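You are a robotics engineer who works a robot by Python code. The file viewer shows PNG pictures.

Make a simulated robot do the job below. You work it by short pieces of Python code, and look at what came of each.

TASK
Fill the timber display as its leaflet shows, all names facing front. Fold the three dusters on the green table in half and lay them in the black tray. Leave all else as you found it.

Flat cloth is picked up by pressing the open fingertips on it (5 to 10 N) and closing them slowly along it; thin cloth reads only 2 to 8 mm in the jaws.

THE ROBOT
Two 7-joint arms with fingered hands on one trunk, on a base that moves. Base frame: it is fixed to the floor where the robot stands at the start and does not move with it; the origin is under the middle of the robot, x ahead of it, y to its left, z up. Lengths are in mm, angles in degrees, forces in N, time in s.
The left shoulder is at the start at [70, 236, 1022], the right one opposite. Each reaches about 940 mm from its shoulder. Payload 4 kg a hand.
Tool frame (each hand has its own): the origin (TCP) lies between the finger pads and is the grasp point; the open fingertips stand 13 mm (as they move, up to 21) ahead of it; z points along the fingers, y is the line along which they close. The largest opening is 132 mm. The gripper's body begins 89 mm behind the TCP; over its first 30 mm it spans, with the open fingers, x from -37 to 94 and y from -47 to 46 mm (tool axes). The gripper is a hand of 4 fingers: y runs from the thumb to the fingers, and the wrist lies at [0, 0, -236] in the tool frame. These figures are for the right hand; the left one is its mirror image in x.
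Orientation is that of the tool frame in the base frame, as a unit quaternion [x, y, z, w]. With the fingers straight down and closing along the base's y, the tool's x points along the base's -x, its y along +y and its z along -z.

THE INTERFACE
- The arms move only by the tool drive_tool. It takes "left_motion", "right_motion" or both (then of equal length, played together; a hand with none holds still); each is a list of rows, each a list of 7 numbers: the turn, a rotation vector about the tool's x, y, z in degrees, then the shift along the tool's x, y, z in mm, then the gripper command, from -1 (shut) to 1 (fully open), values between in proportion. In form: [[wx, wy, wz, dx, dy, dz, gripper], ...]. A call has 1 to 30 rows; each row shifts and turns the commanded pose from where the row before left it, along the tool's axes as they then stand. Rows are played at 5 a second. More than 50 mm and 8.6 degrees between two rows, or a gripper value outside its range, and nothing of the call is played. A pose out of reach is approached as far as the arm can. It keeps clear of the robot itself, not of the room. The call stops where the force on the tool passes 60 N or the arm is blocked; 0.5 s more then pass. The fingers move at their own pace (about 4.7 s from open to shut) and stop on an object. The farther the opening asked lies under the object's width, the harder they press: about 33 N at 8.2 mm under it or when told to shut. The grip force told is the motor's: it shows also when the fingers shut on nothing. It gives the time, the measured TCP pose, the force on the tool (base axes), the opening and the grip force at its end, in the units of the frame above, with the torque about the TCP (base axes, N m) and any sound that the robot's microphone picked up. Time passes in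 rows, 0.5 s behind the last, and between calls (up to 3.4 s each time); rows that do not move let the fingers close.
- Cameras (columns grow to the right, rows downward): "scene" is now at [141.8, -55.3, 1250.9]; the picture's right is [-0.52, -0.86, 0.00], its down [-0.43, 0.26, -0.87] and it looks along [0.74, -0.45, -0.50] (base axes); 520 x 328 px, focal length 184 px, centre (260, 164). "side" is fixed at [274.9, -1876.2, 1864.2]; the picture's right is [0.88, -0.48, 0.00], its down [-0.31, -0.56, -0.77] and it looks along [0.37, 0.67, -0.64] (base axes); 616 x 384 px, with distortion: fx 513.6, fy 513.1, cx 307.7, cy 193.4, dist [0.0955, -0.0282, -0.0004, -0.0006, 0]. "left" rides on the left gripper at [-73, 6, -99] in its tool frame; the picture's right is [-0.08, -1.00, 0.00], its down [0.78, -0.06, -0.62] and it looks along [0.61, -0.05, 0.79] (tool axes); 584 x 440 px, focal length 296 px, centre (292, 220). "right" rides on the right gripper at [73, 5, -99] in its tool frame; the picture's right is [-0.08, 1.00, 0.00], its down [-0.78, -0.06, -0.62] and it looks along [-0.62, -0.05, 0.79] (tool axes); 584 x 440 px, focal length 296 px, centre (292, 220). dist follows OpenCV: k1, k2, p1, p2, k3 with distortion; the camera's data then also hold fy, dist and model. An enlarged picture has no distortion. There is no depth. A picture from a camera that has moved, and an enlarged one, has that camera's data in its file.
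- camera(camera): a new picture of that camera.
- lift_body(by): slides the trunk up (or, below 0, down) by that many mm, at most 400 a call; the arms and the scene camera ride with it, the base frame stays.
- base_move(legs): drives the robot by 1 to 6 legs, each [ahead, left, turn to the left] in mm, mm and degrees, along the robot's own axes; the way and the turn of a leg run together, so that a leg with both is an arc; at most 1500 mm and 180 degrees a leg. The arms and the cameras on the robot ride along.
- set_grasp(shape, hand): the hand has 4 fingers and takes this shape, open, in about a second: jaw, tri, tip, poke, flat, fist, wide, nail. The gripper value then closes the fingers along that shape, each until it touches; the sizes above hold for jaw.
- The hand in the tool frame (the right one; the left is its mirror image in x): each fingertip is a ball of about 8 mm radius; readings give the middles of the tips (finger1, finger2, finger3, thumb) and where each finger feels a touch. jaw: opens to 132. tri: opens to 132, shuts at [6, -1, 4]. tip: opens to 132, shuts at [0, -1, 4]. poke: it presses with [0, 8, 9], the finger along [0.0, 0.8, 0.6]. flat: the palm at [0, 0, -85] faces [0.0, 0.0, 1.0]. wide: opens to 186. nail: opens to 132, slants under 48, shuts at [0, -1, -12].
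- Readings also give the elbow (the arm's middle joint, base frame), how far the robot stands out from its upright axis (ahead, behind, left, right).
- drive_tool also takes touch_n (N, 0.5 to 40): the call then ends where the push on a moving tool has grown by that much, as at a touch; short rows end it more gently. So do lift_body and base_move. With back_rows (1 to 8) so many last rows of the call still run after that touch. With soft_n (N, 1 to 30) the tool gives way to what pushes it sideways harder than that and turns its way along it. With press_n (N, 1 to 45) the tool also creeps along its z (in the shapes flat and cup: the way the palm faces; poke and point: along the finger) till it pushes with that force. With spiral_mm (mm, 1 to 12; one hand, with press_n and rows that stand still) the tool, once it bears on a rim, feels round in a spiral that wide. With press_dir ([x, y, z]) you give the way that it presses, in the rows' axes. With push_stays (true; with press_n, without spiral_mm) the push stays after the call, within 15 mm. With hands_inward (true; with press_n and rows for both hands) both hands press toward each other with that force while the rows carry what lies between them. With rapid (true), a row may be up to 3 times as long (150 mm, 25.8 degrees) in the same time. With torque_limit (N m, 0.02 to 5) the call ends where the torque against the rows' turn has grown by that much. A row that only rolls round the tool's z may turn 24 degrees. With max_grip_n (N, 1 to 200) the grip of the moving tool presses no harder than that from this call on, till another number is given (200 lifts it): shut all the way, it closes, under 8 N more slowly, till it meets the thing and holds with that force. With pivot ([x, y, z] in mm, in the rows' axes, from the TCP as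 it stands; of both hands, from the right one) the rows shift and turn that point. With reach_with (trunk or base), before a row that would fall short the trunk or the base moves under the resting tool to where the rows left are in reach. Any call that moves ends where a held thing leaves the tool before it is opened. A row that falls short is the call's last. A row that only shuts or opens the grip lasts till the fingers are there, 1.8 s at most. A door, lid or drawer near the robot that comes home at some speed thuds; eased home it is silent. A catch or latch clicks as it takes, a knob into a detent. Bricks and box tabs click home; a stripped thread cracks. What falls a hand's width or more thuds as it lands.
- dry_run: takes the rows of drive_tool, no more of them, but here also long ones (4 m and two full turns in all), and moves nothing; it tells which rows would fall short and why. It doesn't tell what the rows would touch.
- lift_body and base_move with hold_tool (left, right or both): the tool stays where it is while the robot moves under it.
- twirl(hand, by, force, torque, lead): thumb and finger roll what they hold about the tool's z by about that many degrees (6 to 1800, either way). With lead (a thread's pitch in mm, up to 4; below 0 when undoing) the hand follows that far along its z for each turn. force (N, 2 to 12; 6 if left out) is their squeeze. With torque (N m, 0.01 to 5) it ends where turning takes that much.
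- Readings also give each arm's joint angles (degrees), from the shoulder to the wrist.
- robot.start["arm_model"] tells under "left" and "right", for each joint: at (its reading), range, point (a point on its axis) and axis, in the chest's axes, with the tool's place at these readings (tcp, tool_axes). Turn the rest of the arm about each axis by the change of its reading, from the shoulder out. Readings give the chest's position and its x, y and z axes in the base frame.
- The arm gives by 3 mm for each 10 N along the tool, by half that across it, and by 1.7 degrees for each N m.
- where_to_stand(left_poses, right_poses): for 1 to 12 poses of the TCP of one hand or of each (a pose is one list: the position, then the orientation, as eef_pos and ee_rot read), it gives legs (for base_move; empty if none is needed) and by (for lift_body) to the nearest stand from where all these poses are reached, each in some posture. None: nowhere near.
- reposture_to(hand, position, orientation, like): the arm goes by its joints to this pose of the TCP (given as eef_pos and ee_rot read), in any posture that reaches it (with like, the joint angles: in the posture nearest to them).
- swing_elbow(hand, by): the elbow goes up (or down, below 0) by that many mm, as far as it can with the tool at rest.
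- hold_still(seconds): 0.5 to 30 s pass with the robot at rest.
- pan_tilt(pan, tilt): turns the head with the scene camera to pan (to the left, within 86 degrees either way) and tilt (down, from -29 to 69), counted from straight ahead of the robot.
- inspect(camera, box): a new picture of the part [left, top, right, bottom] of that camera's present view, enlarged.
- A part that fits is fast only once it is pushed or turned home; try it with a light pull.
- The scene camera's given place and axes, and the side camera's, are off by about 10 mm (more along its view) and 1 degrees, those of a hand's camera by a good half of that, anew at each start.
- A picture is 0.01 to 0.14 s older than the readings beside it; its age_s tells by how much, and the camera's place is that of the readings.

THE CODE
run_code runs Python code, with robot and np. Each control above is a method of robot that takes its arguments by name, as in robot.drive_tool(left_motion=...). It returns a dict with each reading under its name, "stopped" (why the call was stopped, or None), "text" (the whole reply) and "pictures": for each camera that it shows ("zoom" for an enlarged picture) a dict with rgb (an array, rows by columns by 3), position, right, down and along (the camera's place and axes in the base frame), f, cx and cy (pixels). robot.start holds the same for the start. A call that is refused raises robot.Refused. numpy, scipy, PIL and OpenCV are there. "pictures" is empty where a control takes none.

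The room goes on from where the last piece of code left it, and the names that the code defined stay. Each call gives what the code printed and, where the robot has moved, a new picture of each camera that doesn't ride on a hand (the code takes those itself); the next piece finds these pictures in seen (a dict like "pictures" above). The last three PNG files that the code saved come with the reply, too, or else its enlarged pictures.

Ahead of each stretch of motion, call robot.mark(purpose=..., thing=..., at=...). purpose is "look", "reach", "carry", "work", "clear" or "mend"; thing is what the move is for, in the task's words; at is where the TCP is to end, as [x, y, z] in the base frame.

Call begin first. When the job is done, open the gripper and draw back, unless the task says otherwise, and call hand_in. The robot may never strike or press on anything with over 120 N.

Request:
begin()

```text
The code runs in /workdir/runs/start0.
time_s: 0.0
left_eef_pos: [478.9, -71.1, 1037.6]
left_ee_rot: [-0.002, 1.0, 0.001, -0.003]
left_ft_force: [0.0, 0.0, 0.0]
left_moment: [0.0, 0.0, 0.0]
left_grip_width: 131.7
left_gripper_force: 0.0
left_shape: jaw
left_fingertips: [[-23.6, 74.4, 4.8], [0.2, 74.4, 5.2], [23.4, 73.9, 5.0], [0.3, -75.5, 4.4]]
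left_joint angles: [151.2, -10.0, -123.0, 73.5, -68.3, 70.0, -101.3]
left_elbow: [248.0, 148.8, 1309.2]
right_eef_pos: [165.5, -525.0, 1034.2]
right_ee_rot: [0.002, 1.0, 0.001, -0.003]
right_ft_force: [0.0, 0.0, 0.0]
right_moment: [0.0, 0.0, 0.0]
right_grip_width: 131.9
right_gripper_force: 0.2
right_shape: jaw
right_fingertips: [[23.0, 74.1, 5.1], [0.5, 73.9, 4.9], [-22.6, 74.8, 4.5], [-0.3, -74.5, 3.7]]
right_joint angles: [151.0, -8.4, 70.4, 119.8, 65.7, 63.3, 42.0]
right_elbow: [229.1, -214.1, 1330.8]
trunk travel left (down, up): [-501.0, 439.0]
robot x, y, heading: [-1.9, 3.2, -0.0]
stands out: [580.0, 290.0, 300.0, 620.0]
chest position: [2.5, -1.3, 1021.6]
chest axes: [[1.0, 0.0, -0.0024], [0.0, 1.0, 0.0015], [0.0024, -0.0015, 1.0]]
head pan, tilt: [-31.1, 29.6]
at 0 s; pictures: scene, side
```

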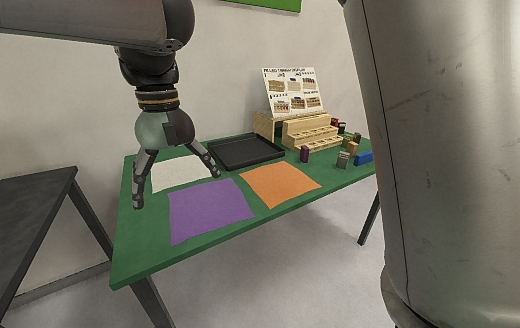

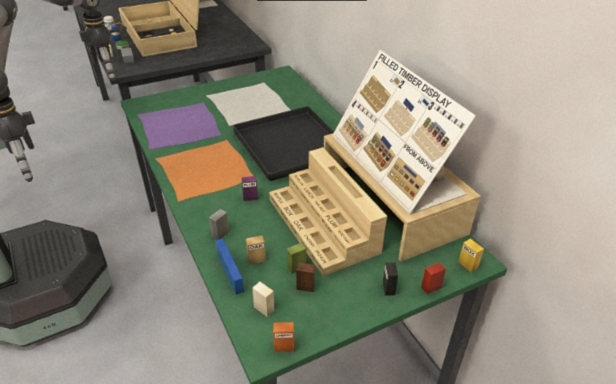

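```python
import numpy as np, cv2
from PIL import Image
print(robot.start.keys())
for k,v in robot.start['pictures'].items():
    print(k,{a:(b if a!='rgb' else b.shape) for a,b in v.items()})
print(robot.start['arm_model'])
r=robot.inspect(camera='side',box=[330,40,490,220])
z=r['pictures']['zoom'];print({a:(b if a!='rgb' else b.shape) for a,b in z.items()})
Image.fromarray(z['rgb']).save('a.png')
r=robot.inspect(camera='scene',box=[255,60,335,125])
z=r['pictures']['zoom'];print({a:(b if a!='rgb' else b.shape) for a,b in z.items()})
Image.fromarray(z['rgb']).save('b.png')
r=robot.inspect(camera='side',box=[200,140,500,370])
z=r['pictures']['zoom']
Image.fromarray(z['rgb']).save('c.png')
```

```text
dict_keys(['stopped', 'text', 'time_s', 'left_eef_pos', 'left_ee_rot', 'left_ft_force', 'left_moment', 'left_grip_width', 'left_gripper_force', 'left_shape', 'left_fingertips', 'left_joint angles', 'left_elbow', 'right_eef_pos', 'right_ee_rot', 'right_ft_force', 'right_moment', 'right_grip_width', 'right_gripper_force', 'right_shape', 'right_fingertips', 'right_joint angles', 'right_elbow', 'trunk travel left (down, up)', 'robot x, y, heading', 'stands out', 'chest position', 'chest axes', 'head pan, tilt', 'pictures', 'arm_model'])
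scene {'position': array([ 141.8,  -55.3, 1250.9]), 'right': array([-0.516 , -0.8566,  0.    ]), 'down': array([-0.4252,  0.2562, -0.8681]), 'along': array([ 0.7436, -0.4479, -0.4964]), 'f': 184.3, 'cx': 260.0, 'cy': 164.0, 'age_s': 0.049, 'rgb': (328, 520, 3)}
right {'position': array([  92.6, -519.4, 1133.6]), 'right': array([0.081 , 0.9967, 0.0014]), 'down': array([ 0.7887, -0.0649,  0.6113]), 'along': array([ 0.6094, -0.0485, -0.7914]), 'f': 296.4, 'cx': 292.0, 'cy': 220.0, 'age_s': 0.041, 'rgb': (440, 584, 3)}
left {'position': array([ 553.2,  -65.9, 1135.2]), 'right': array([ 0.0814, -0.9967, -0.0011]), 'down': array([-0.7805, -0.0644,  0.622 ]), 'along': array([-0.6199, -0.0497, -0.783 ]), 'f': 296.4, 'cx': 292.0, 'cy': 220.0, 'age_s': 0.045, 'rgb': (440, 584, 3)}
side {'position': array([  274.9, -1876.2,  1864.2]), 'right': array([ 0.8753, -0.4835,  0.    ]), 'down': array([-0.3085, -0.5584, -0.7701]), 'along': array([ 0.3724,  0.6741, -0.638 ]), 'f': 513.6, 'cx': 307.7, 'cy': 193.4, 'fy': 513.1, 'dist': array([ 0.0955, -0.0282, -0.0004, -0.0006,  0.    ]), 'model': 'radial', 'age_s': 0.029, 'rgb': (384, 616, 3)}
{'left': {'at': [151.2, -10.0, -123.03, 73.48, -68.26, 70.02, -101.26], 'range': [[-66.0, 170.0], [-23.0, 147.0], [-147.0, 147.0], [2.0, 144.0], [-84.0, 84.0], [-115.0, 115.0], [-172.0, 172.0]], 'point': [[67.6, 163.8, 0.2], [67.6, 237.0, 0.1], [116.8, 219.0, 90.2], [244.5, 151.2, 288.1], [402.4, -82.3, 282.3], [474.6, -67.7, 255.3], [474.5, -67.8, 200.3]], 'axis': [[0.0, -1.0, 0.0015], [-0.8774, 0.0007, 0.4797], [-0.4724, 0.1724, -0.8643], [0.7811, 0.5363, -0.3199], [-0.3368, -0.0697, -0.939], [-0.1991, 0.98, -0.0013], [0.0022, 0.0017, 1.0]], 'slides': [False, False, False, False, False, False, False], 'tcp': [474.1, -68.1, 18.9], 'tool_axes': [[-1.0,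 -0.0039, 0.0022], [-0.0039, 1.0, -0.0017], [-0.0022, -0.0017, -1.0]]}, 'right': {'at': [151.01, -8.4, 70.43, 119.77, 65.68, 63.26, 42.04], 'range': [[-66.0, 170.0], [-23.0, 147.0], [-147.0, 147.0], [2.0, 144.0], [-84.0, 84.0], [-115.0, 115.0], [-172.0, 172.0]], 'point': [[67.6, -160.8, 0.7], [67.6, -234.0, 0.8], [117.3, -218.7, 91.1], [226.3, -212.1, 310.6], [114.1, -469.7, 287.0], [160.8, -521.9, 251.7], [160.7, -522.0, 196.7]], 'axis': [[0.0, -1.0, 0.0015], [0.8759, -0.0007, -0.4825], [0.4774, 0.1473, 0.8663], [0.8489, -0.3319, -0.4114], [0.3017, -0.3348, 0.8927], [0.7451, 0.6669, -0.0017], [-0.0019, -0.0005, -1.0]], 'slides': [False, False, False, False, False, False, False], 'tcp': [160.4, -522.1, 15.3], 'tool_axes': [[-1.0, 0.0037, 0.0019], [0.0037, 1.0, -0.0005], [-0.0019, -0.0005, -1.0]]}}
{'position': array([  274.9, -1876.2,  1864.2]), 'right': array([ 0.8753, -0.4835,  0.    ]), 'down': array([-0.3085, -0.5584, -0.7701]), 'along': array([ 0.3724,  0.6741, -0.638 ]), 'f': 1105.4, 'cx': 90.1, 'cy': 327.6, 'age_s': 0.029, 'rgb': (385, 616, 3)}
{'position': array([ 141.8,  -55.3, 1250.9]), 'right': array([-0.516 , -0.8566,  0.    ]), 'down': array([-0.4252,  0.2562, -0.8681]), 'along': array([ 0.7436, -0.4479, -0.4964]), 'f': 930.2, 'cx': 83.4, 'cy': 524.8, 'age_s': 0.049, 'rgb': (328, 520, 3)}
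at 0 s; pictures: a.png, b.png, c.png
```

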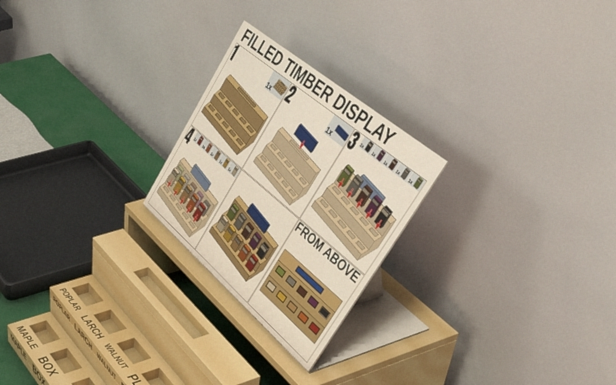

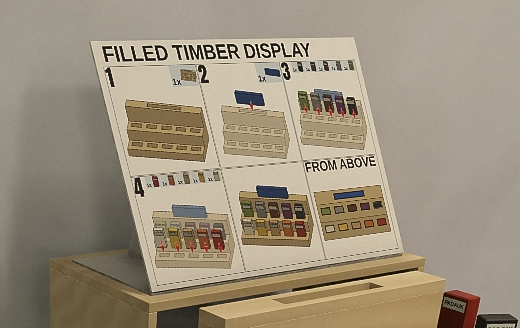

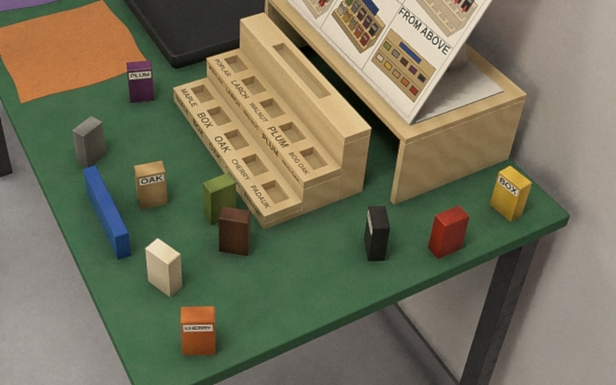

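```python
def zoom(cam,box,name=None,scale=2):
    r=robot.inspect(camera=cam,box=box)
    z=r['pictures']['zoom']
    if name:
        im=Image.fromarray(z['rgb']); 
        if scale!=1: im=im.resize((im.width*scale,im.height*scale),Image.LANCZOS)
        im.save(name)
    return z
z1=zoom('side',[360,50,470,125],'a.png')
z2=zoom('side',[335,105,445,215],'b.png')
z3=zoom('side',[265,160,385,280],'c.png')
```

```text
at 0 s; pictures: a.png, b.png, c.png
```

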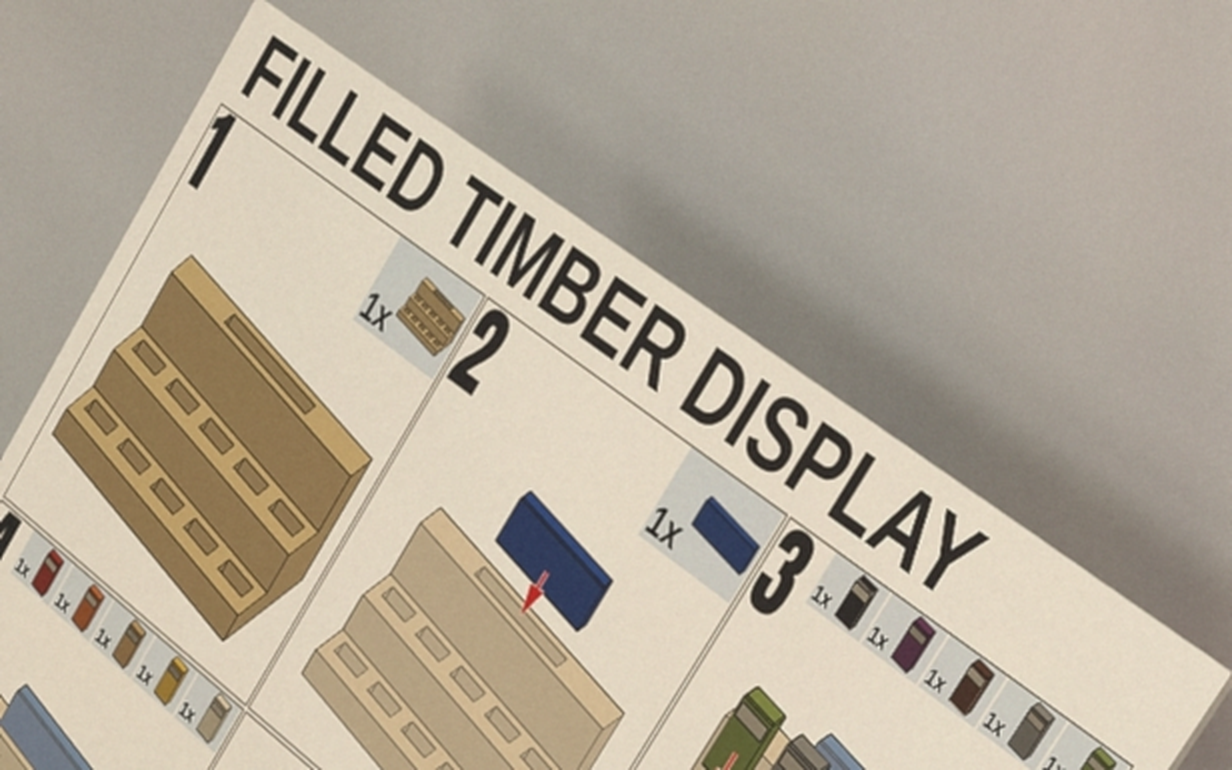

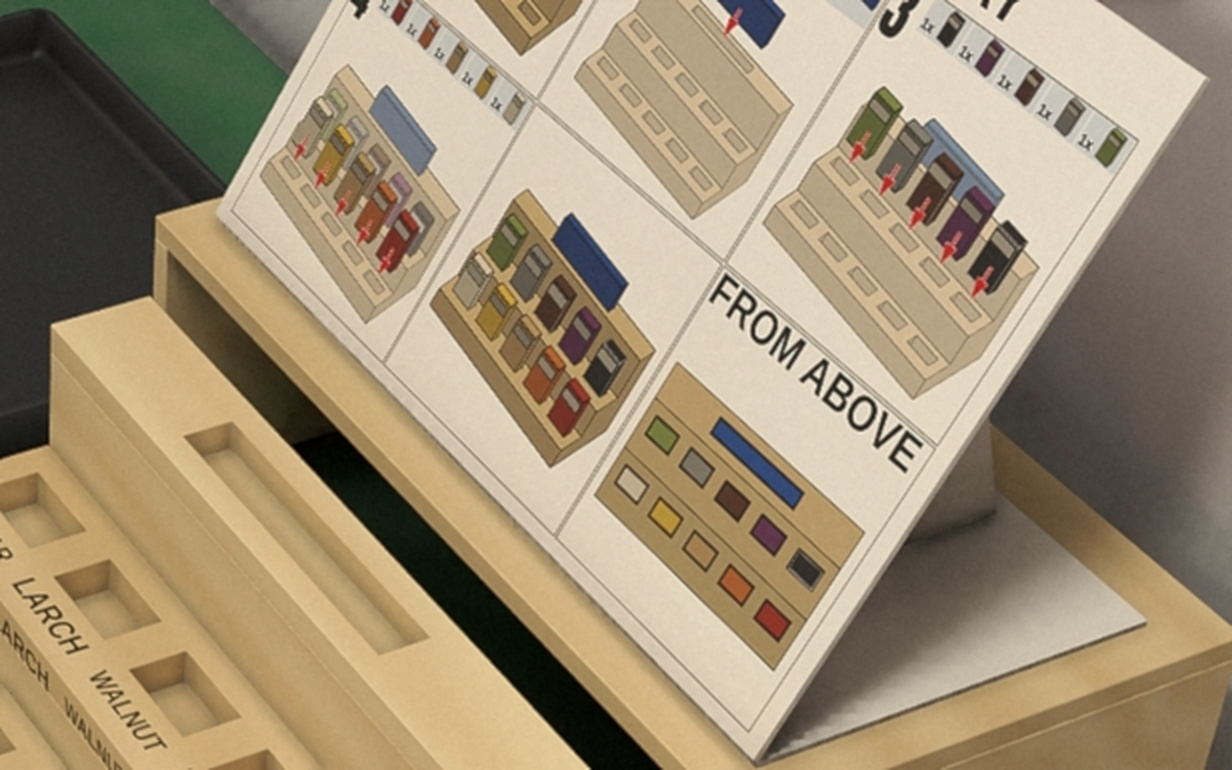

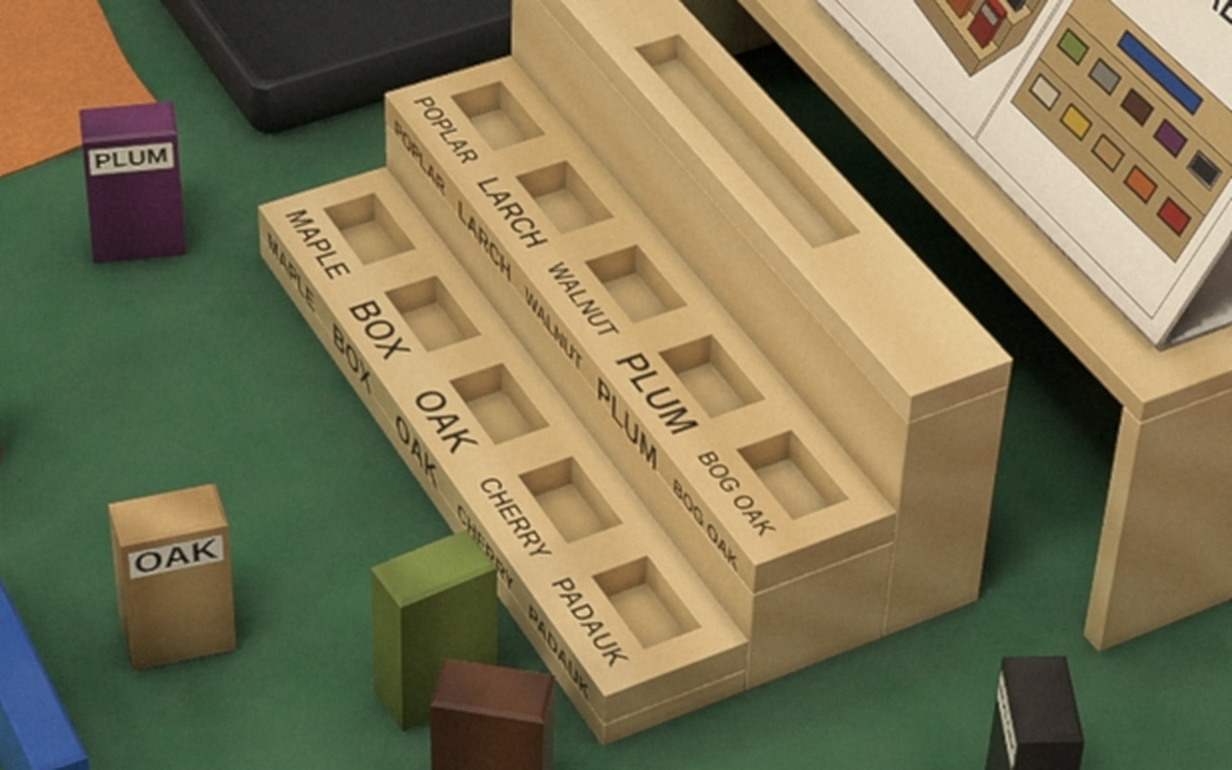

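```python
z4=zoom('scene',[270,105,385,180],'a.png')
z5=zoom('scene',[140,120,330,255],'b.png')
z6=zoom('side',[110,60,340,210],'c.png')
```

```text
at 0 s; pictures: a.png, b.png, c.png
```

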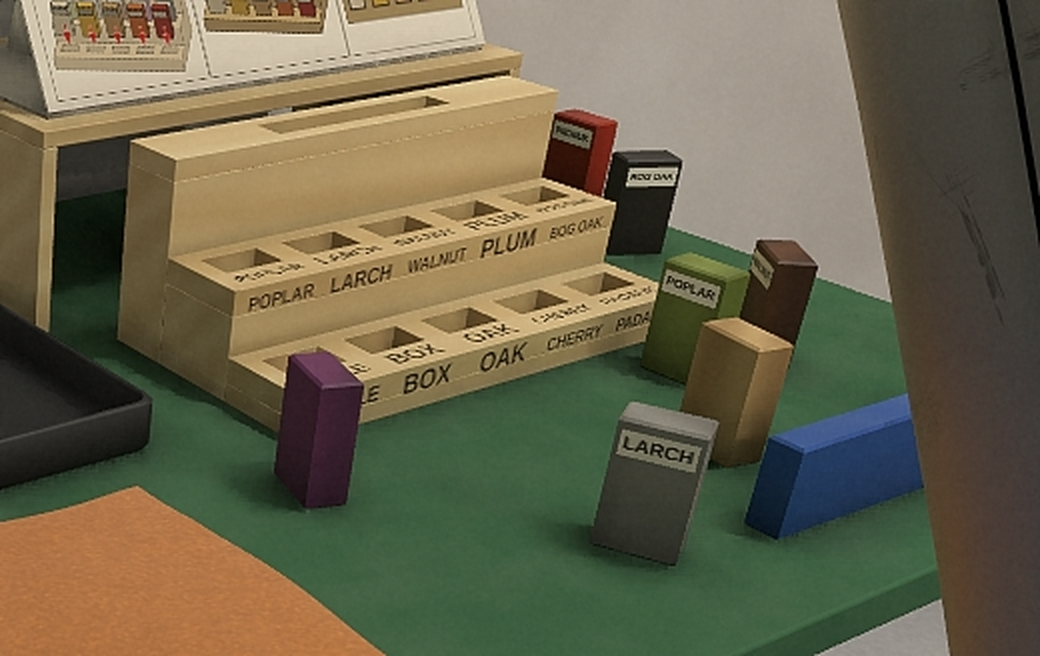

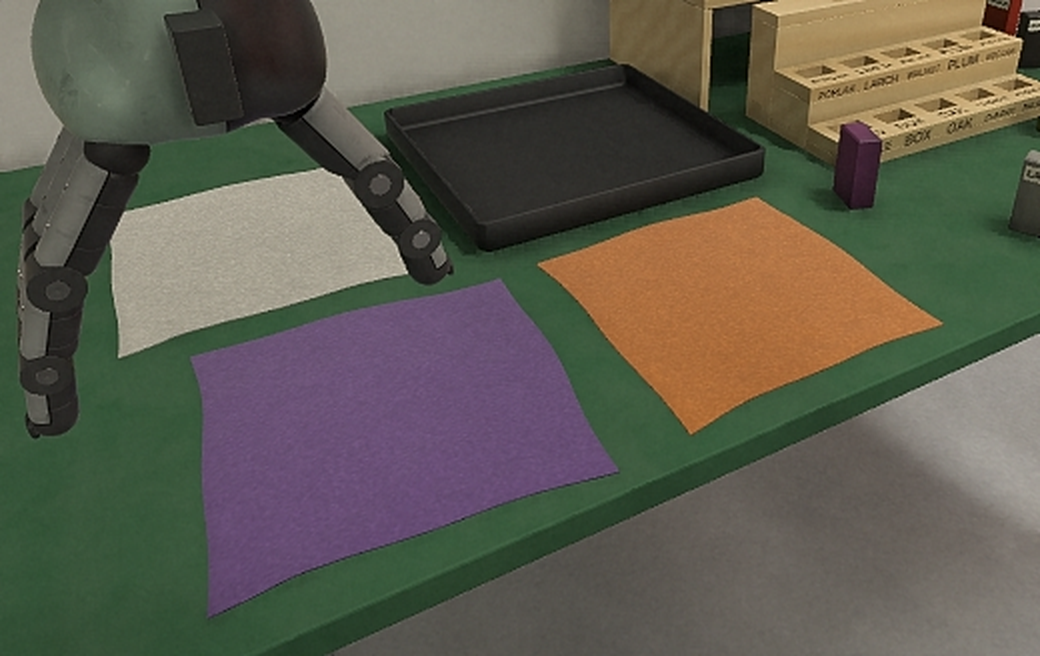

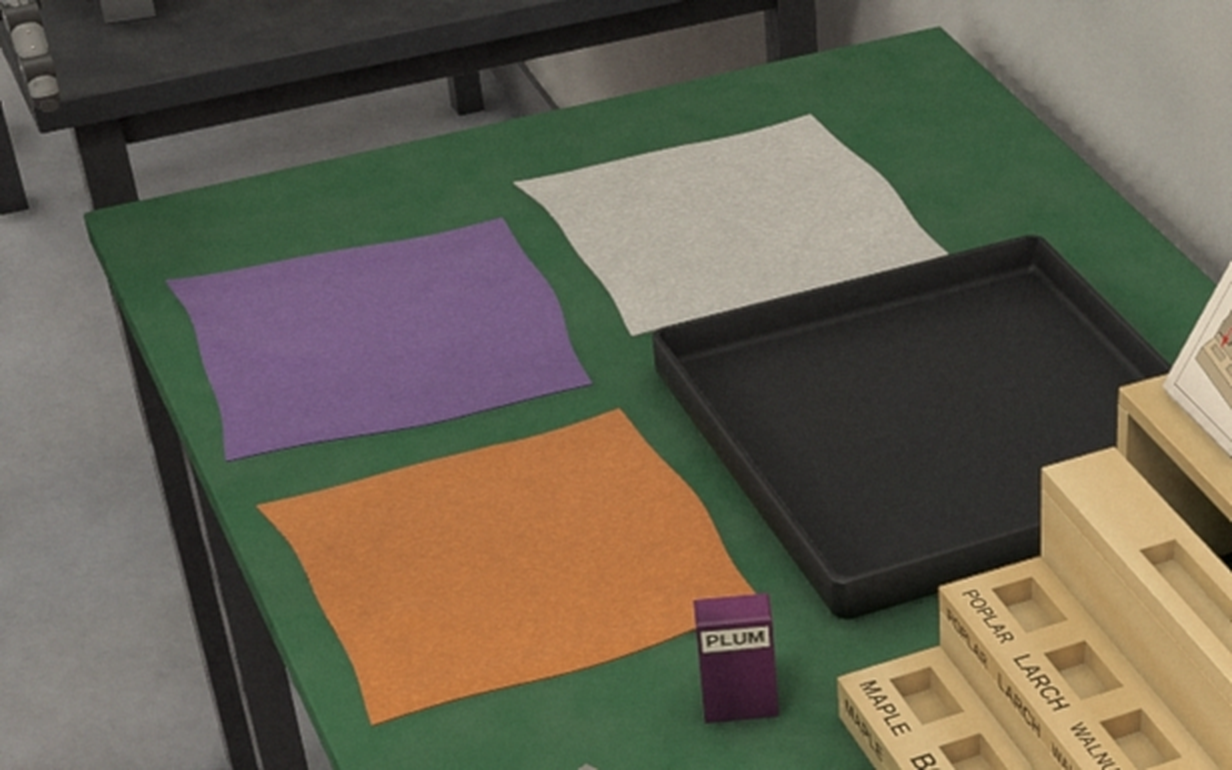

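```python
Image.fromarray(np.hstack([robot.start['pictures']['left']['rgb'],robot.start['pictures']['right']['rgb']])).save('a.png')
z7=zoom('side',[200,195,330,360],'b.png')
z8=zoom('side',[370,225,510,305],'c.png')
```

```text
at 0 s; pictures: a.png, b.png, c.png
```

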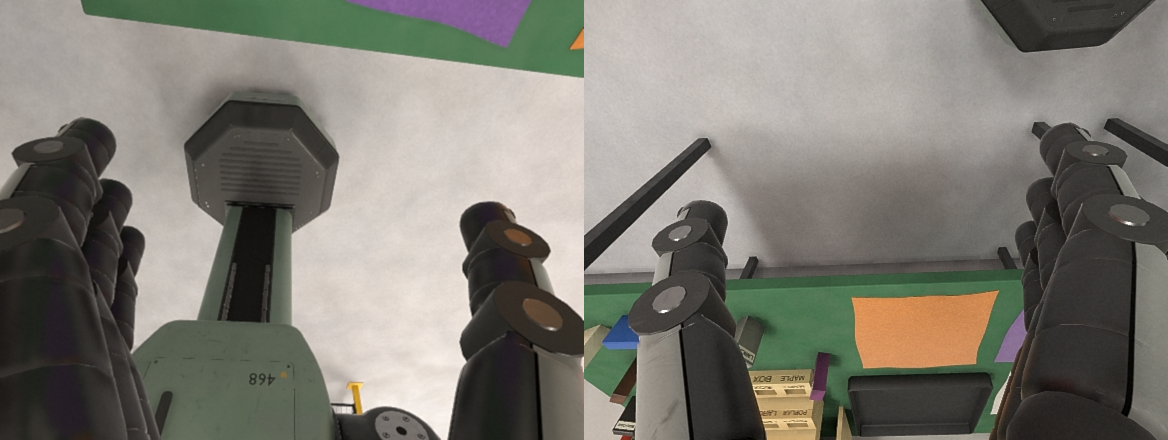

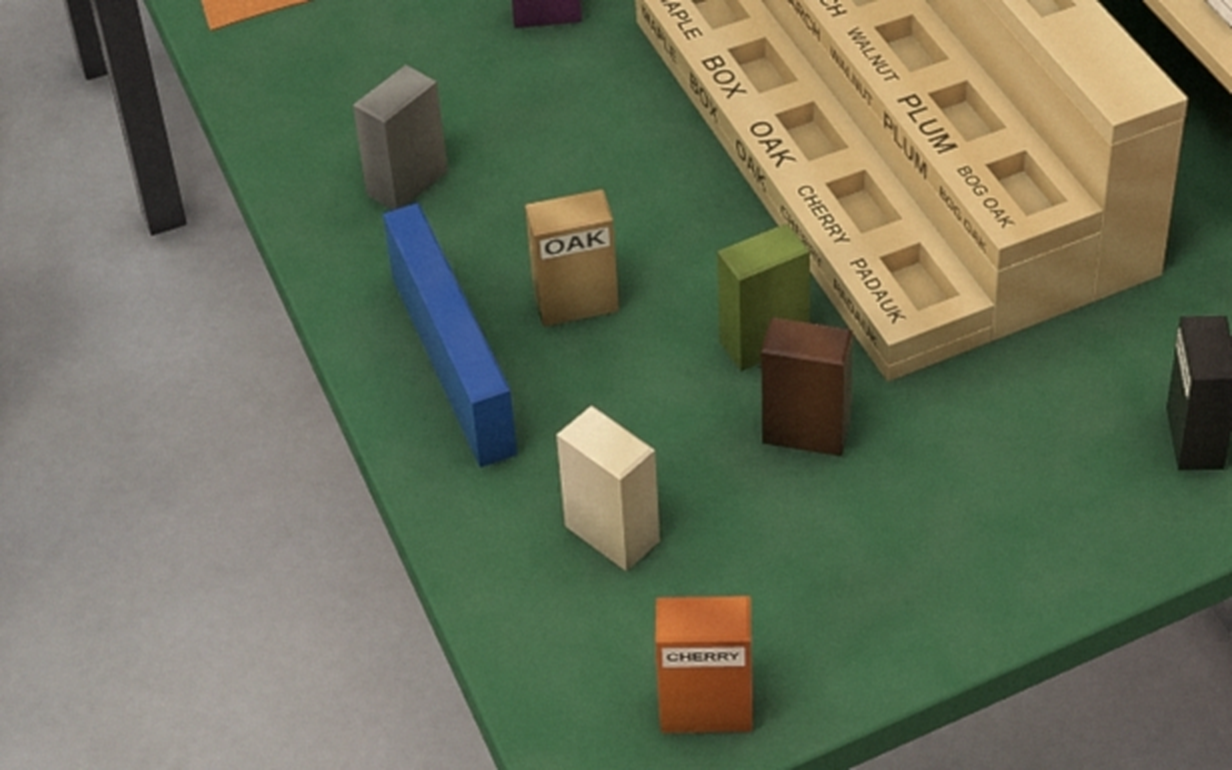

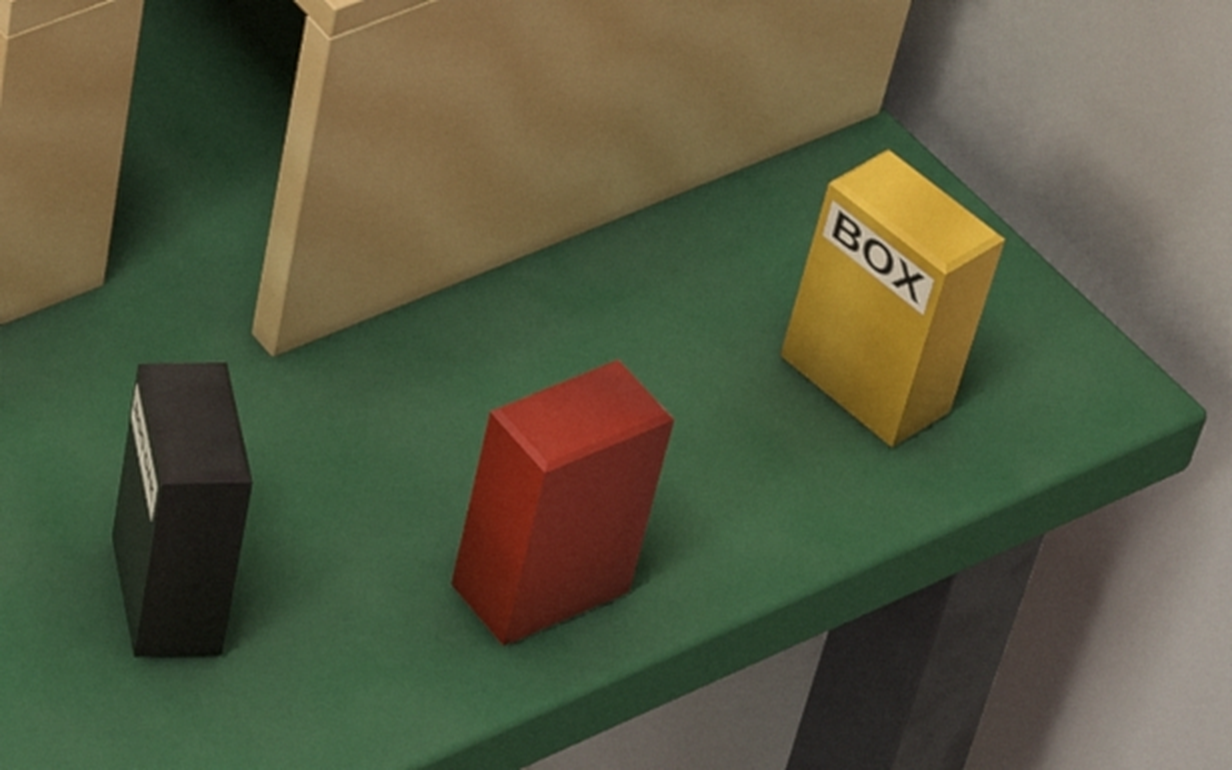

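```python
from scipy.spatial.transform import Rotation as Rot
from scipy.optimize import least_squares
np.set_printoptions(precision=1,suppress=True,linewidth=160)
def camR(c): return np.array([c['right'],c['down'],c['along']],float)
def ray(c,u,v,s=1):
    u=(u+0.5)/s-0.5 if s!=1 else u; v=(v+0.5)/s-0.5 if s!=1 else v
    fy=c.get('fy',c['f'])
    if 'dist' in c and c['dist'] is not None:
        K=np.array([[c['f'],0,c['cx']],[0,fy,c['cy']],[0,0,1]])
        x,y=cv2.undistortPoints(np.array([[[u,v]]],float),K,np.array(c['dist'],float))[0,0]
    else: x,y=(u-c['cx'])/c['f'],(v-c['cy'])/fy
    d=camR(c).T@np.array([x,y,1.]); return np.array(c['position'],float),d/np.linalg.norm(d)
def onz(c,u,v,z,s=1):
    o,d=ray(c,u,v,s); return o+d*(z-o[2])/d[2]
def tri(rays):
    A=np.zeros((3,3));b=np.zeros(3)
    for o,d in rays:
        M=np.eye(3)-np.outer(d,d);A+=M;b+=M@o
    p=np.linalg.solve(A,b)
    return p,[round(float(np.linalg.norm(np.cross(p-o,d))),1) for o,d in rays]
def proj(c,P,s=1):
    P=np.atleast_2d(P).astype(float); q=(P-np.array(c['position']))@camR(c).T
    x=q[:,0]/q[:,2];y=q[:,1]/q[:,2]
    if 'dist' in c and c['dist'] is not None:
        k1,k2,p1,p2,k3=c['dist'];r2=x*x+y*y;f=1+k1*r2+k2*r2*r2+k3*r2**3
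        x,y=x*f+2*p1*x*y+p2*(r2+2*x*x),y*f+p1*(r2+2*y*y)+2*p2*x*y
    uv=np.c_[c['f']*x+c['cx'],c.get('fy',c['f'])*y+c['cy']]
    return (uv+0.5)*s-0.5
pairs={'or_BL':((z6,621,408),(z5,538,264)),'or_FL':((z6,258,506),(z5,692,434)),'or_FR':((z6,372,724),(z5,943,323)),
'pu_FL':((z6,166,280),(z5,208,617)),'pu_BL':((z6,502,218),(z5,191,357)),'pu_BR':((z6,592,382),(z5,501,280)),'pu_FR':((z6,226,460),(z5,619,471)),
'wh_FL':((z6,513,182),(z5,119,358)),
'mid_FL':((z3,385,94),(z4,236,292)),'mid_FR':((z3,756,566),(z4,614,203)),'top_FR':((z3,911,397),(z4,558,91)),'top_FL':((z6,1042,468),(z4,178,161)),'top_BL':((z6,1113,448),(z4,131,142))}
for k,(a,b) in pairs.items():
    print(k,*tri([ray(*a,2),ray(*b,2)]))
```

```text
or_BL [ 786.6 -332.3  799.5] [0.9, 0.9]
or_FL [ 523.9 -328.4  803.2] [2.5, 2.5]
or_FR [ 523.7 -582.   799.6] [5.5, 5.5]
pu_FL [542.8 -14.2 808.2] [0.3, 0.3]
pu_BL [803.9 -38.2 802.1] [0.3, 0.3]
pu_BR [ 780.  -292.2  800.2] [0.2, 0.2]
pu_FR [ 519.2 -266.3  804.8] [2.1, 2.1]
wh_FL [831.2  10.7 803. ] [0.7, 0.7]
mid_FL [ 852.6 -709.7  868.7] [3.3, 3.3]
mid_FR [  848.  -1066.1   862.4] [7.5, 7.5]
top_FR [  918.  -1068.3   928.5] [5.8, 5.8]
top_FL [ 922.9 -712.3  934.7] [1.9, 1.9]
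top_BL [ 972.8 -713.   933.7] [2.4, 2.4]
at 0 s; pictures: none, as the robot has not moved
```

```python
side=robot.start['pictures']['side']
T=801
for k,(c,u,v) in {'tab_FL':(z6,85,214),'tab_BL':(z6,941,27),'tab_BR':(z8,1206,414),'tab_front':(z7,497,769),'tab_right':(z7,850,748),
 'riser_FR':(z8,274,355),'riser_BR':(z8,882,112),'disp_FRb':(z3,603,742),'disp_BRb':(z3,977,598),'tray_FRb':(z6,845,617)}.items():
    print(k,onz(c,u,v,T,2))
# heights from verticals
def vert(c,ub,vb,ut,vt,z0=T):
    p=onz(c,ub,vb,z0,2);o,d=ray(c,ut,vt,2)
    t=np.dot(p[:2]-o[:2],d[:2])/np.dot(d[:2],d[:2]);q=o+t*d
    return p,q
print('disp low',vert(z3,603,742,605,697))
print('disp mid',vert(z3,746,689,756,566))
print('disp top',vert(z3,885,636,911,397))
print('yellow',vert(z8,892,447,946,277))
print('red',vert(z8,508,645,545,473))
print('blue',vert(z7,481,465,471,403))
for k,pts in {'box':[(z8,782,356),(z8,892,447),(z8,951,409)],'padauk':[(z8,452,585),(z8,508,645),(z8,631,594)],'bog':[(z8,113,535),(z8,134,656),(z8,223,656)],
 'cherry':[(z7,660,731),(z7,752,732)],'maple':[(z7,565,526),(z7,626,570),(z7,660,541)],'walnut':[(z7,763,443),(z7,843,454)],'oak':[(z7,544,325),(z7,619,311)],
 'larch':[(z7,367,192),(z7,395,207),(z7,446,171)],'blue':[(z7,391,279),(z7,481,465),(z7,516,455)],'plum':[(z3,94,263),(z3,185,253)],'poplar':[(z7,721,337),(z7,741,370)]}.items():
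    P=np.array([onz(c,u,v,T,2) for c,u,v in pts]);print(k,P[:,:2].tolist().__repr__()[:0],P[:,:2].ravel(),np.linalg.norm(np.diff(P,axis=0),axis=1))
```

```text
tab_FL [514.8 131.7 801. ]
tab_BL [1268.2   98.   801. ]
tab_BR [ 1215.2 -1297.4   801. ]
tab_front [  464.4 -1205.4   801. ]
tab_right [  623.7 -1279.8   801. ]
riser_FR [  978.4 -1138.4   801. ]
riser_BR [ 1220.3 -1147.8   801. ]
disp_FRb [  762.4 -1079.    801. ]
disp_BRb [  949.7 -1086.7   801. ]
tray_FRb [ 820.3 -632.9  801. ]
disp low (array([  762.4, -1079. ,   801. ]), array([  762.7, -1079.2,   829.2]))
disp mid (array([  831.4, -1082.9,   801. ]), array([  831.9, -1083.3,   876.5]))
disp top (array([  901.2, -1086. ,   801. ]), array([  901.3, -1086.2,   943.4]))
yellow (array([ 1121. , -1260.8,   801. ]), array([ 1121.6, -1261.5,   876.2]))
red (array([  968.8, -1264.6,   801. ]), array([  968.4, -1264.2,   876.2]))
blue (array([  532.2, -1024. ,   801. ]), array([  531.4, -1023.7,   853.5]))
box  [ 1117.1 -1215.6  1121.  -1260.8  1147.8 -1257.8] [45.4 26.9]
padauk  [  968.7 -1238.7   968.8 -1264.6  1013.1 -1267.1] [25.9 44.3]
bog  [  891.8 -1174.1   870.4 -1214.9   893.2 -1227.5] [46.  26.1]
cherry  [  544.8 -1225.1   585.1 -1248. ] [46.4]
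maple  [  555.7 -1085.1   572.3 -1127.5   596.6 -1119.2] [45.5 25.7]
walnut  [  677.2 -1086.1   712.7 -1114.8] [45.6]
oak  [ 605.7 -944.6  649.3 -955.9] [45.1]
larch  [ 554.3 -788.2  564.8 -809.2  604.9 -794.4] [23.5 42.7]
blue  [  540.2  -865.8   532.2 -1024.    552.1 -1026.9] [158.4  20.1]
plum  [ 698.6 -686.8  741.3 -701.7] [45.3]
poplar  [  693.  -1003.7   691.4 -1032.1] [28.4]
at 0 s; pictures: none, as the robot has not moved
```

```python
for k,(zz,pts) in {'padauk':(829.2,[(592,575),(645,559),(700,628),(646,648)]),'cherry':(829.2,[(518,474),(571,457),(621,524),(568,543)]),'maple':(829.2,[(323,207),(372,193),(415,247),(364,264)]),
 'bog':(876.5,[(737,447),(791,430),(848,499),(794,519)]),'poplar':(876.5,[(450,95),(500,81),(544,134),(494,150)]),'slot':(943.4,[(636,47),(681,35),(860,232),(812,248)]),
 'low':(829.2,[(258,207),(385,167),(747,643),(605,697)]),'mid':(876.5,[(385,94),(512,56),(893,513),(756,566)])}.items():
    P=np.array([onz(z3,u,v,zz,2) for u,v in pts]);print(k,P.mean(0),np.linalg.norm(P-np.roll(P,1,0),axis=1),P[:,:2].ravel())
za=zoom('side',[0,90,100,190],'a.png')
zb=zoom('side',[50,0,150,75],'b.png')
zc=zoom('scene',[100,60,240,220],'c.png')
```

```text
padauk [  805.4 -1040.6   829.2] [48.2 25.3 46.6 26.1] [  793.3 -1015.5   818.4 -1018.3   818.  -1064.9   791.9 -1063.7]
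cherry [ 808.  -970.1  829.2] [48.6 26.4 47.7 26.3] [ 795.7 -945.   822.  -947.   820.2 -994.7  793.9 -993.5]
maple [ 815.6 -758.6  829.2] [48.4 26.2 47.  27.5] [ 803.2 -733.8  829.3 -735.7  828.7 -782.8  801.2 -782.1]
bog [  875.  -1044.1   876.5] [49.  26.3 47.7 26.6] [  863.  -1018.8   889.2 -1021.    887.3 -1068.7   860.7 -1067.7]
poplar [ 884.7 -763.6  876.5] [48.5 27.  47.3 27.2] [ 872.2 -738.7  899.1 -740.7  897.4 -787.9  870.2 -787.1]
slot [ 933.1 -906.9  943.4] [161.8  23.3 160.7  24.2] [ 924.9 -825.3  948.2 -827.4  941.6 -988.   917.5 -987. ]
low [ 803.3 -900.   829.2] [361.2  69.3 361.7  68.3] [  775.1  -718.3   844.4  -720.6   830.9 -1082.    762.7 -1079.2]
mid [ 872.5 -904.1  876.5] [361.   69.7 359.7  67.4] [  844.6  -722.6   914.3  -725.6   899.3 -1084.9   831.9 -1083.3]
at 0 s; pictures: a.png, b.png, c.png
```

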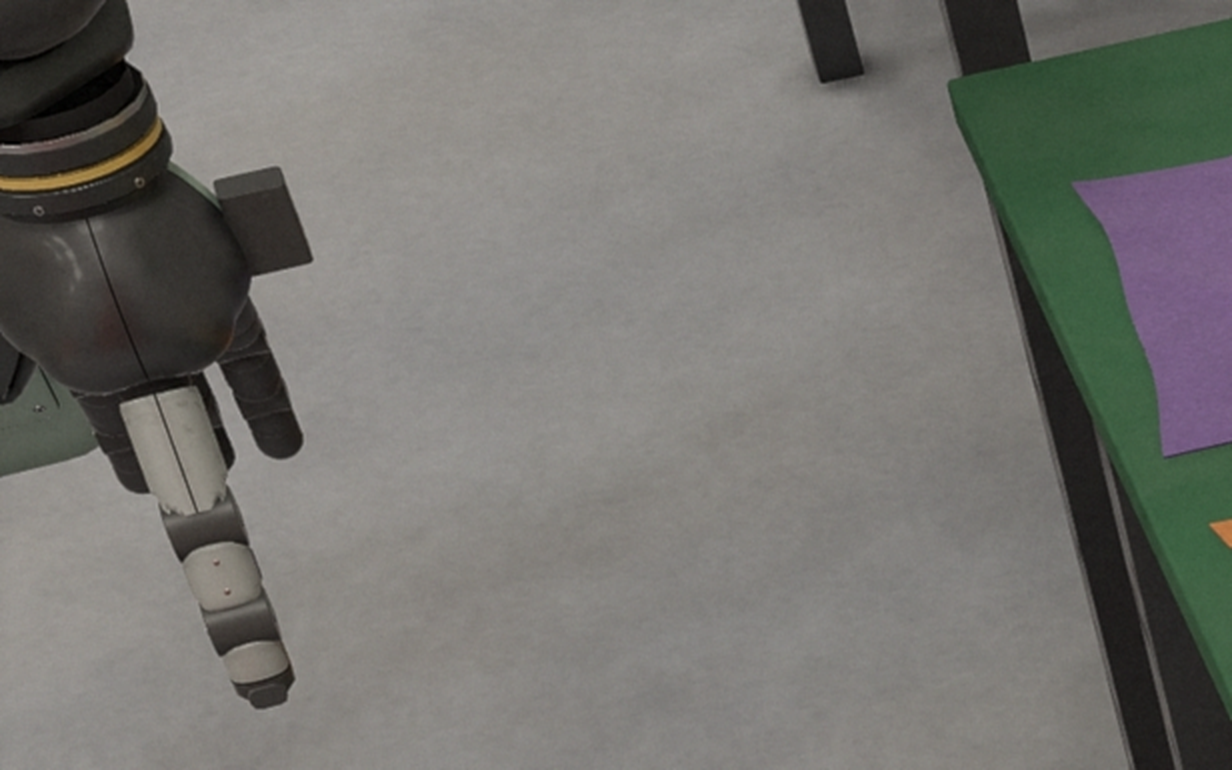

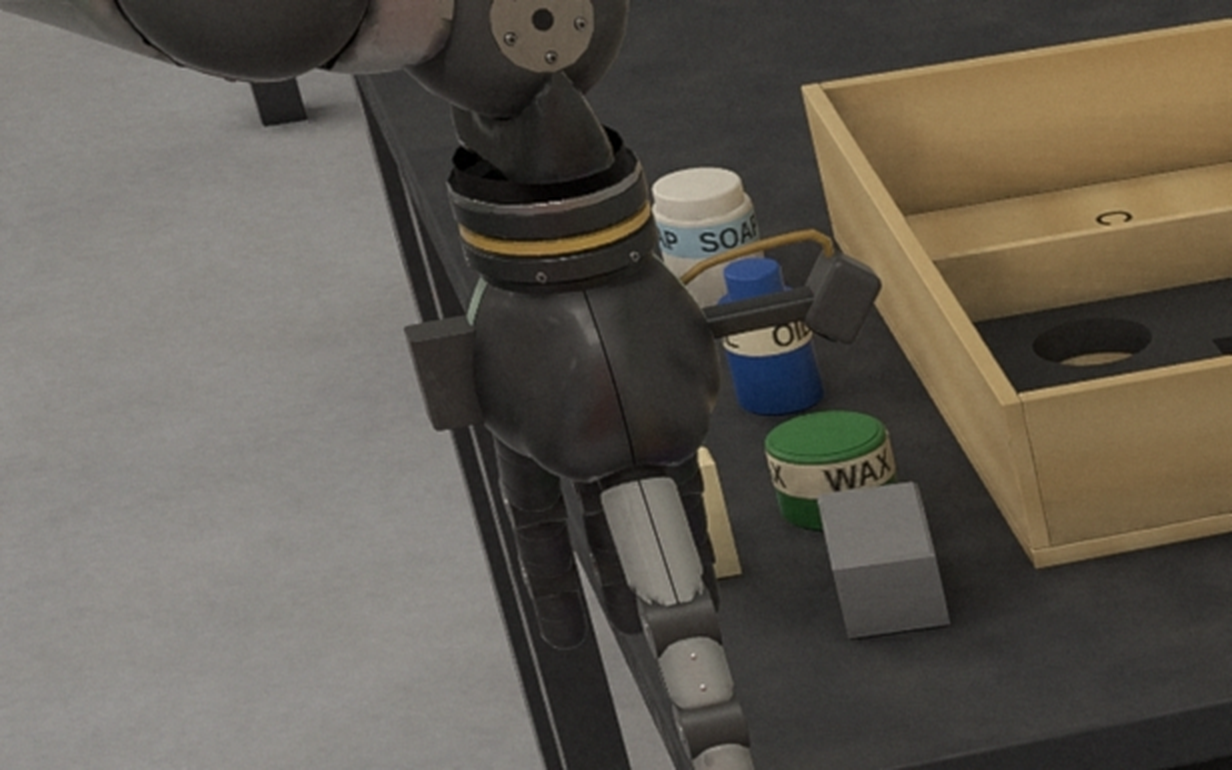

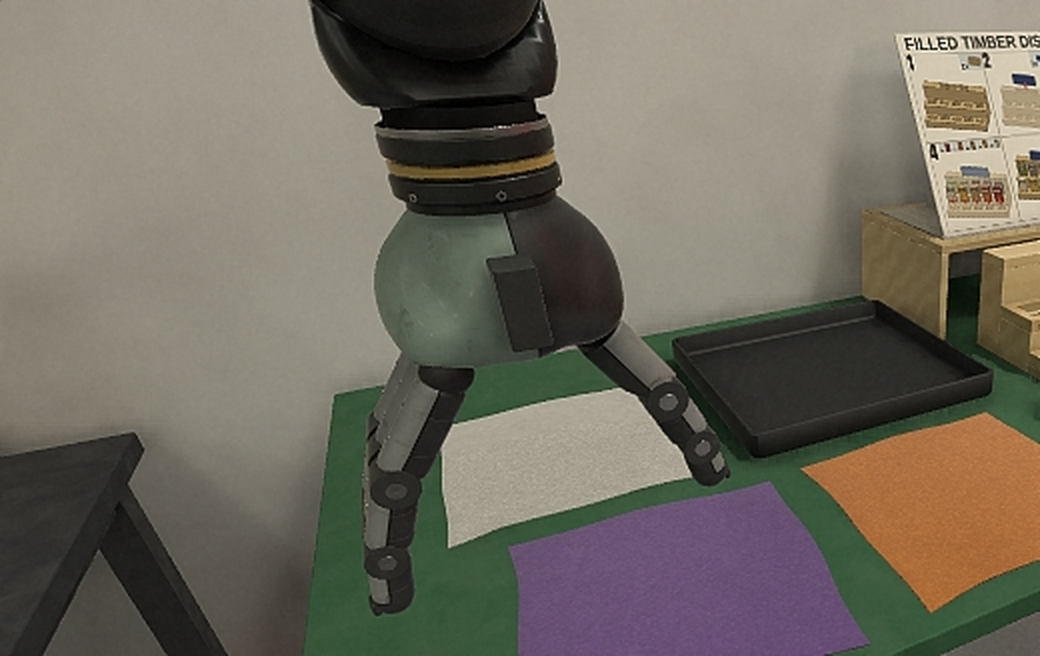

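```python
AM=robot.start['arm_model']
def fk(hand,q):
    m=AM[hand];R=np.eye(3);t=np.zeros(3);pts=[];axs=[]
    for i in range(7):
        p=np.array(m['point'][i]);a=np.array(m['axis'][i]);a=a/np.linalg.norm(a)
        pts.append(R@p+t);axs.append(R@a)
        Ri=Rot.from_rotvec(a*np.radians(q[i]-m['at'][i])).as_matrix()
        t=R@(p-Ri@p)+t;R=R@Ri
    return R@np.array(m['tcp'])+t,R@np.array(m['tool_axes']).T,np.array(pts),np.array(axs)
def ik(hand,p,R,q0,w=0.02,it=60):
    rg=np.array(AM[hand]['range']);q=np.array(q0,float);mid=rg.mean(1);half=(rg[:,1]-rg[:,0])/2
    for k in range(it):
        P,RR,pts,axs=fk(hand,q)
        e=np.r_[(p-P)/300,Rot.from_matrix(R@RR.T).as_rotvec()]
        J=np.vstack([np.cross(axs,P-pts).T/300,axs.T])
        Ji=J.T@np.linalg.inv(J@J.T+1e-3*np.eye(6))
        u=(q-mid)/half
        dq=Ji@e+(np.eye(7)-np.linalg.pinv(J)@J)@(-0.3*u**5*(k<it-8))
        n=np.abs(dq).max()
        if n>0.3:dq*=0.3/n
        q=np.clip(q+np.degrees(dq),rg[:,0],rg[:,1])
    P,RR,pts,axs=fk(hand,q)
    return q,np.linalg.norm(P-p),np.degrees(np.linalg.norm(Rot.from_matrix(R@RR.T).as_rotvec())),np.minimum(q-rg[:,0],rg[:,1]-q).min(),pts[3]
def toolR(head,tilt=0,roll=0):
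    # tool x has this heading; tilt leans the wrist toward tool +x
    h=np.radians(head);x=np.array([np.cos(h),np.sin(h),0]);z=np.array([0,0,-1.]);y=np.cross(z,x)
    return np.c_[x,y,z]@Rot.from_euler('y',tilt,degrees=True).inv().as_matrix()@Rot.from_euler('x',roll,degrees=True).as_matrix()
print(np.round(toolR(180,20),2).tolist())
for h in AM:
    P,RR,pts,axs=fk(h,AM[h]['at']);print(h,np.linalg.norm(pts[3]-pts[1]),np.linalg.norm(pts[5]-pts[3]),np.linalg.norm(pts[4]-pts[3]),np.linalg.norm(pts[5]-pts[4]))
blocks={'bog':(892,-1201,152),'plum':(724,-682,251),'walnut':(703,-1090,51),'larch':(580,-790,110),'poplar':(714,-1019,87),'padauk':(991,-1253,87),'cherry':(571,-1225,240),'oak':(631,-938,255),'box':(1133,-1237,185),'maple':(576,-1102,21)}
poses={k:(np.array([x,y,868.]),toolR(a,15 if i<5 else 0)) for i,(k,(x,y,a)) in enumerate(blocks.items())}
poses['hdr']=(np.array([546,-946,840.]),toolR(87));poses['slot']=(np.array([933,-907,975.]),toolR(87))
poses['uR']=(np.array([875,-1044,930.]),toolR(177,15));poses['uL']=(np.array([885,-764,930.]),toolR(177,15))
poses['lR']=(np.array([805,-1040,885.]),toolR(177));poses['lL']=(np.array([815,-758,885.]),toolR(177))
def evalstand(bx,by,bh,cz,verbose=False):
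    Rb=Rot.from_euler('z',bh,degrees=True).as_matrix();o=np.array([bx,by,cz]);out=[]
    for k,(p,R) in poses.items():
        q,e,er,mg,el=ik('right',Rb.T@(p-o),Rb.T@R,[100,20,50,90,30,50,0],it=40)
        out.append((k,e,er,mg))
        if verbose:print(k,q,round(e,1),round(er,1),round(mg),Rb@el+o)
    return out
evalstand(260,-820,0,1250,True);
```

```text
[[-0.94, 0.0, 0.34], [0.0, 1.0, -0.0], [-0.34, 0.0, -0.94]]
left 348.7108400953432 319.27896892842784 281.93669502212725 78.45380806563826
right 348.7711857364367 322.07995901639083 281.9637565361904 78.43353874459574
bog [103.3 -17.4 128.3  85.7  45.3   5.2 137.6] 0.0 0.0 6 [ 661.6 -973.3 1310.6]
plum [138.8 -23.  147.  138.8  42.4 -23.3  73.1] 443.1 64.7 0 [ 561.8 -933.7 1479.5]
walnut [133.2 -12.4 147.  119.2   4.2  30.8 172. ] 240.7 32.8 0 [ 594.9 -995.7 1467.1]
larch [156.1 -23.  147.  144.   17.6  -9.2 172. ] 496.5 35.8 0 [ 483.  -933.6 1538.9]
poplar [131.3 -23.  147.  124.7  17.6  14.6 172. ] 227.7 10.4 0 [ 589.6 -933.7 1447.1]
padauk [ 81.9  13.  147.    2.  -16.6  81.4 153.9] 161.6 37.3 0 [  655.4 -1148.7  1178.8]
cherry [108.2 -11.2 124.1 133.2  55.7  -6.    5.4] 0.0 0.0 11 [  661.3 -1011.9  1342.9]
oak [ 40.2 -23.   -8.9 144.   84.   69.6  66. ] 512.4 119.9 0 [ 556.9 -914.3 1028.2]
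box [ 95.2   8.  147.   25.1  -3.   66.4  71. ] 224.7 33.7 0 [  670.1 -1119.5  1256.5]
maple [170.   87.3 147.  144.  -73.7   3.5 172. ] 263.3 51.1 0 [  353.3 -1401.8  1245.9]
hdr [129.3 -23.  147.  144.   29.1 -16.9 172. ] 248.1 16.4 0 [ 596.5 -933.7 1437.5]
slot [ 79.8 -17.8 147.    2.  -84.  115.  112.2] 71.1 15.3 0 [ 653.8 -964.5 1166. ]
uR [123.6 -23.  147.  100.1  37.2   9.  114.8] 45.0 4.9 0 [ 613.6 -933.8 1410.2]
uL [134.  -23.  147.  108.3  33.1   7.2 147. ] 372.1 43.7 0 [ 580.1 -933.7 1459.1]
lR [118.9 -23.  147.   99.5  42.3  18.8 115.7] 33.5 4.1 0 [ 625.8 -933.8 1385.9]
lL [126.  -23.  147.  100.   43.8  17.4 148.2] 315.3 37.2 0 [ 606.8 -933.8 1421.7]
at 0 s; pictures: none, as the robot has not moved
```

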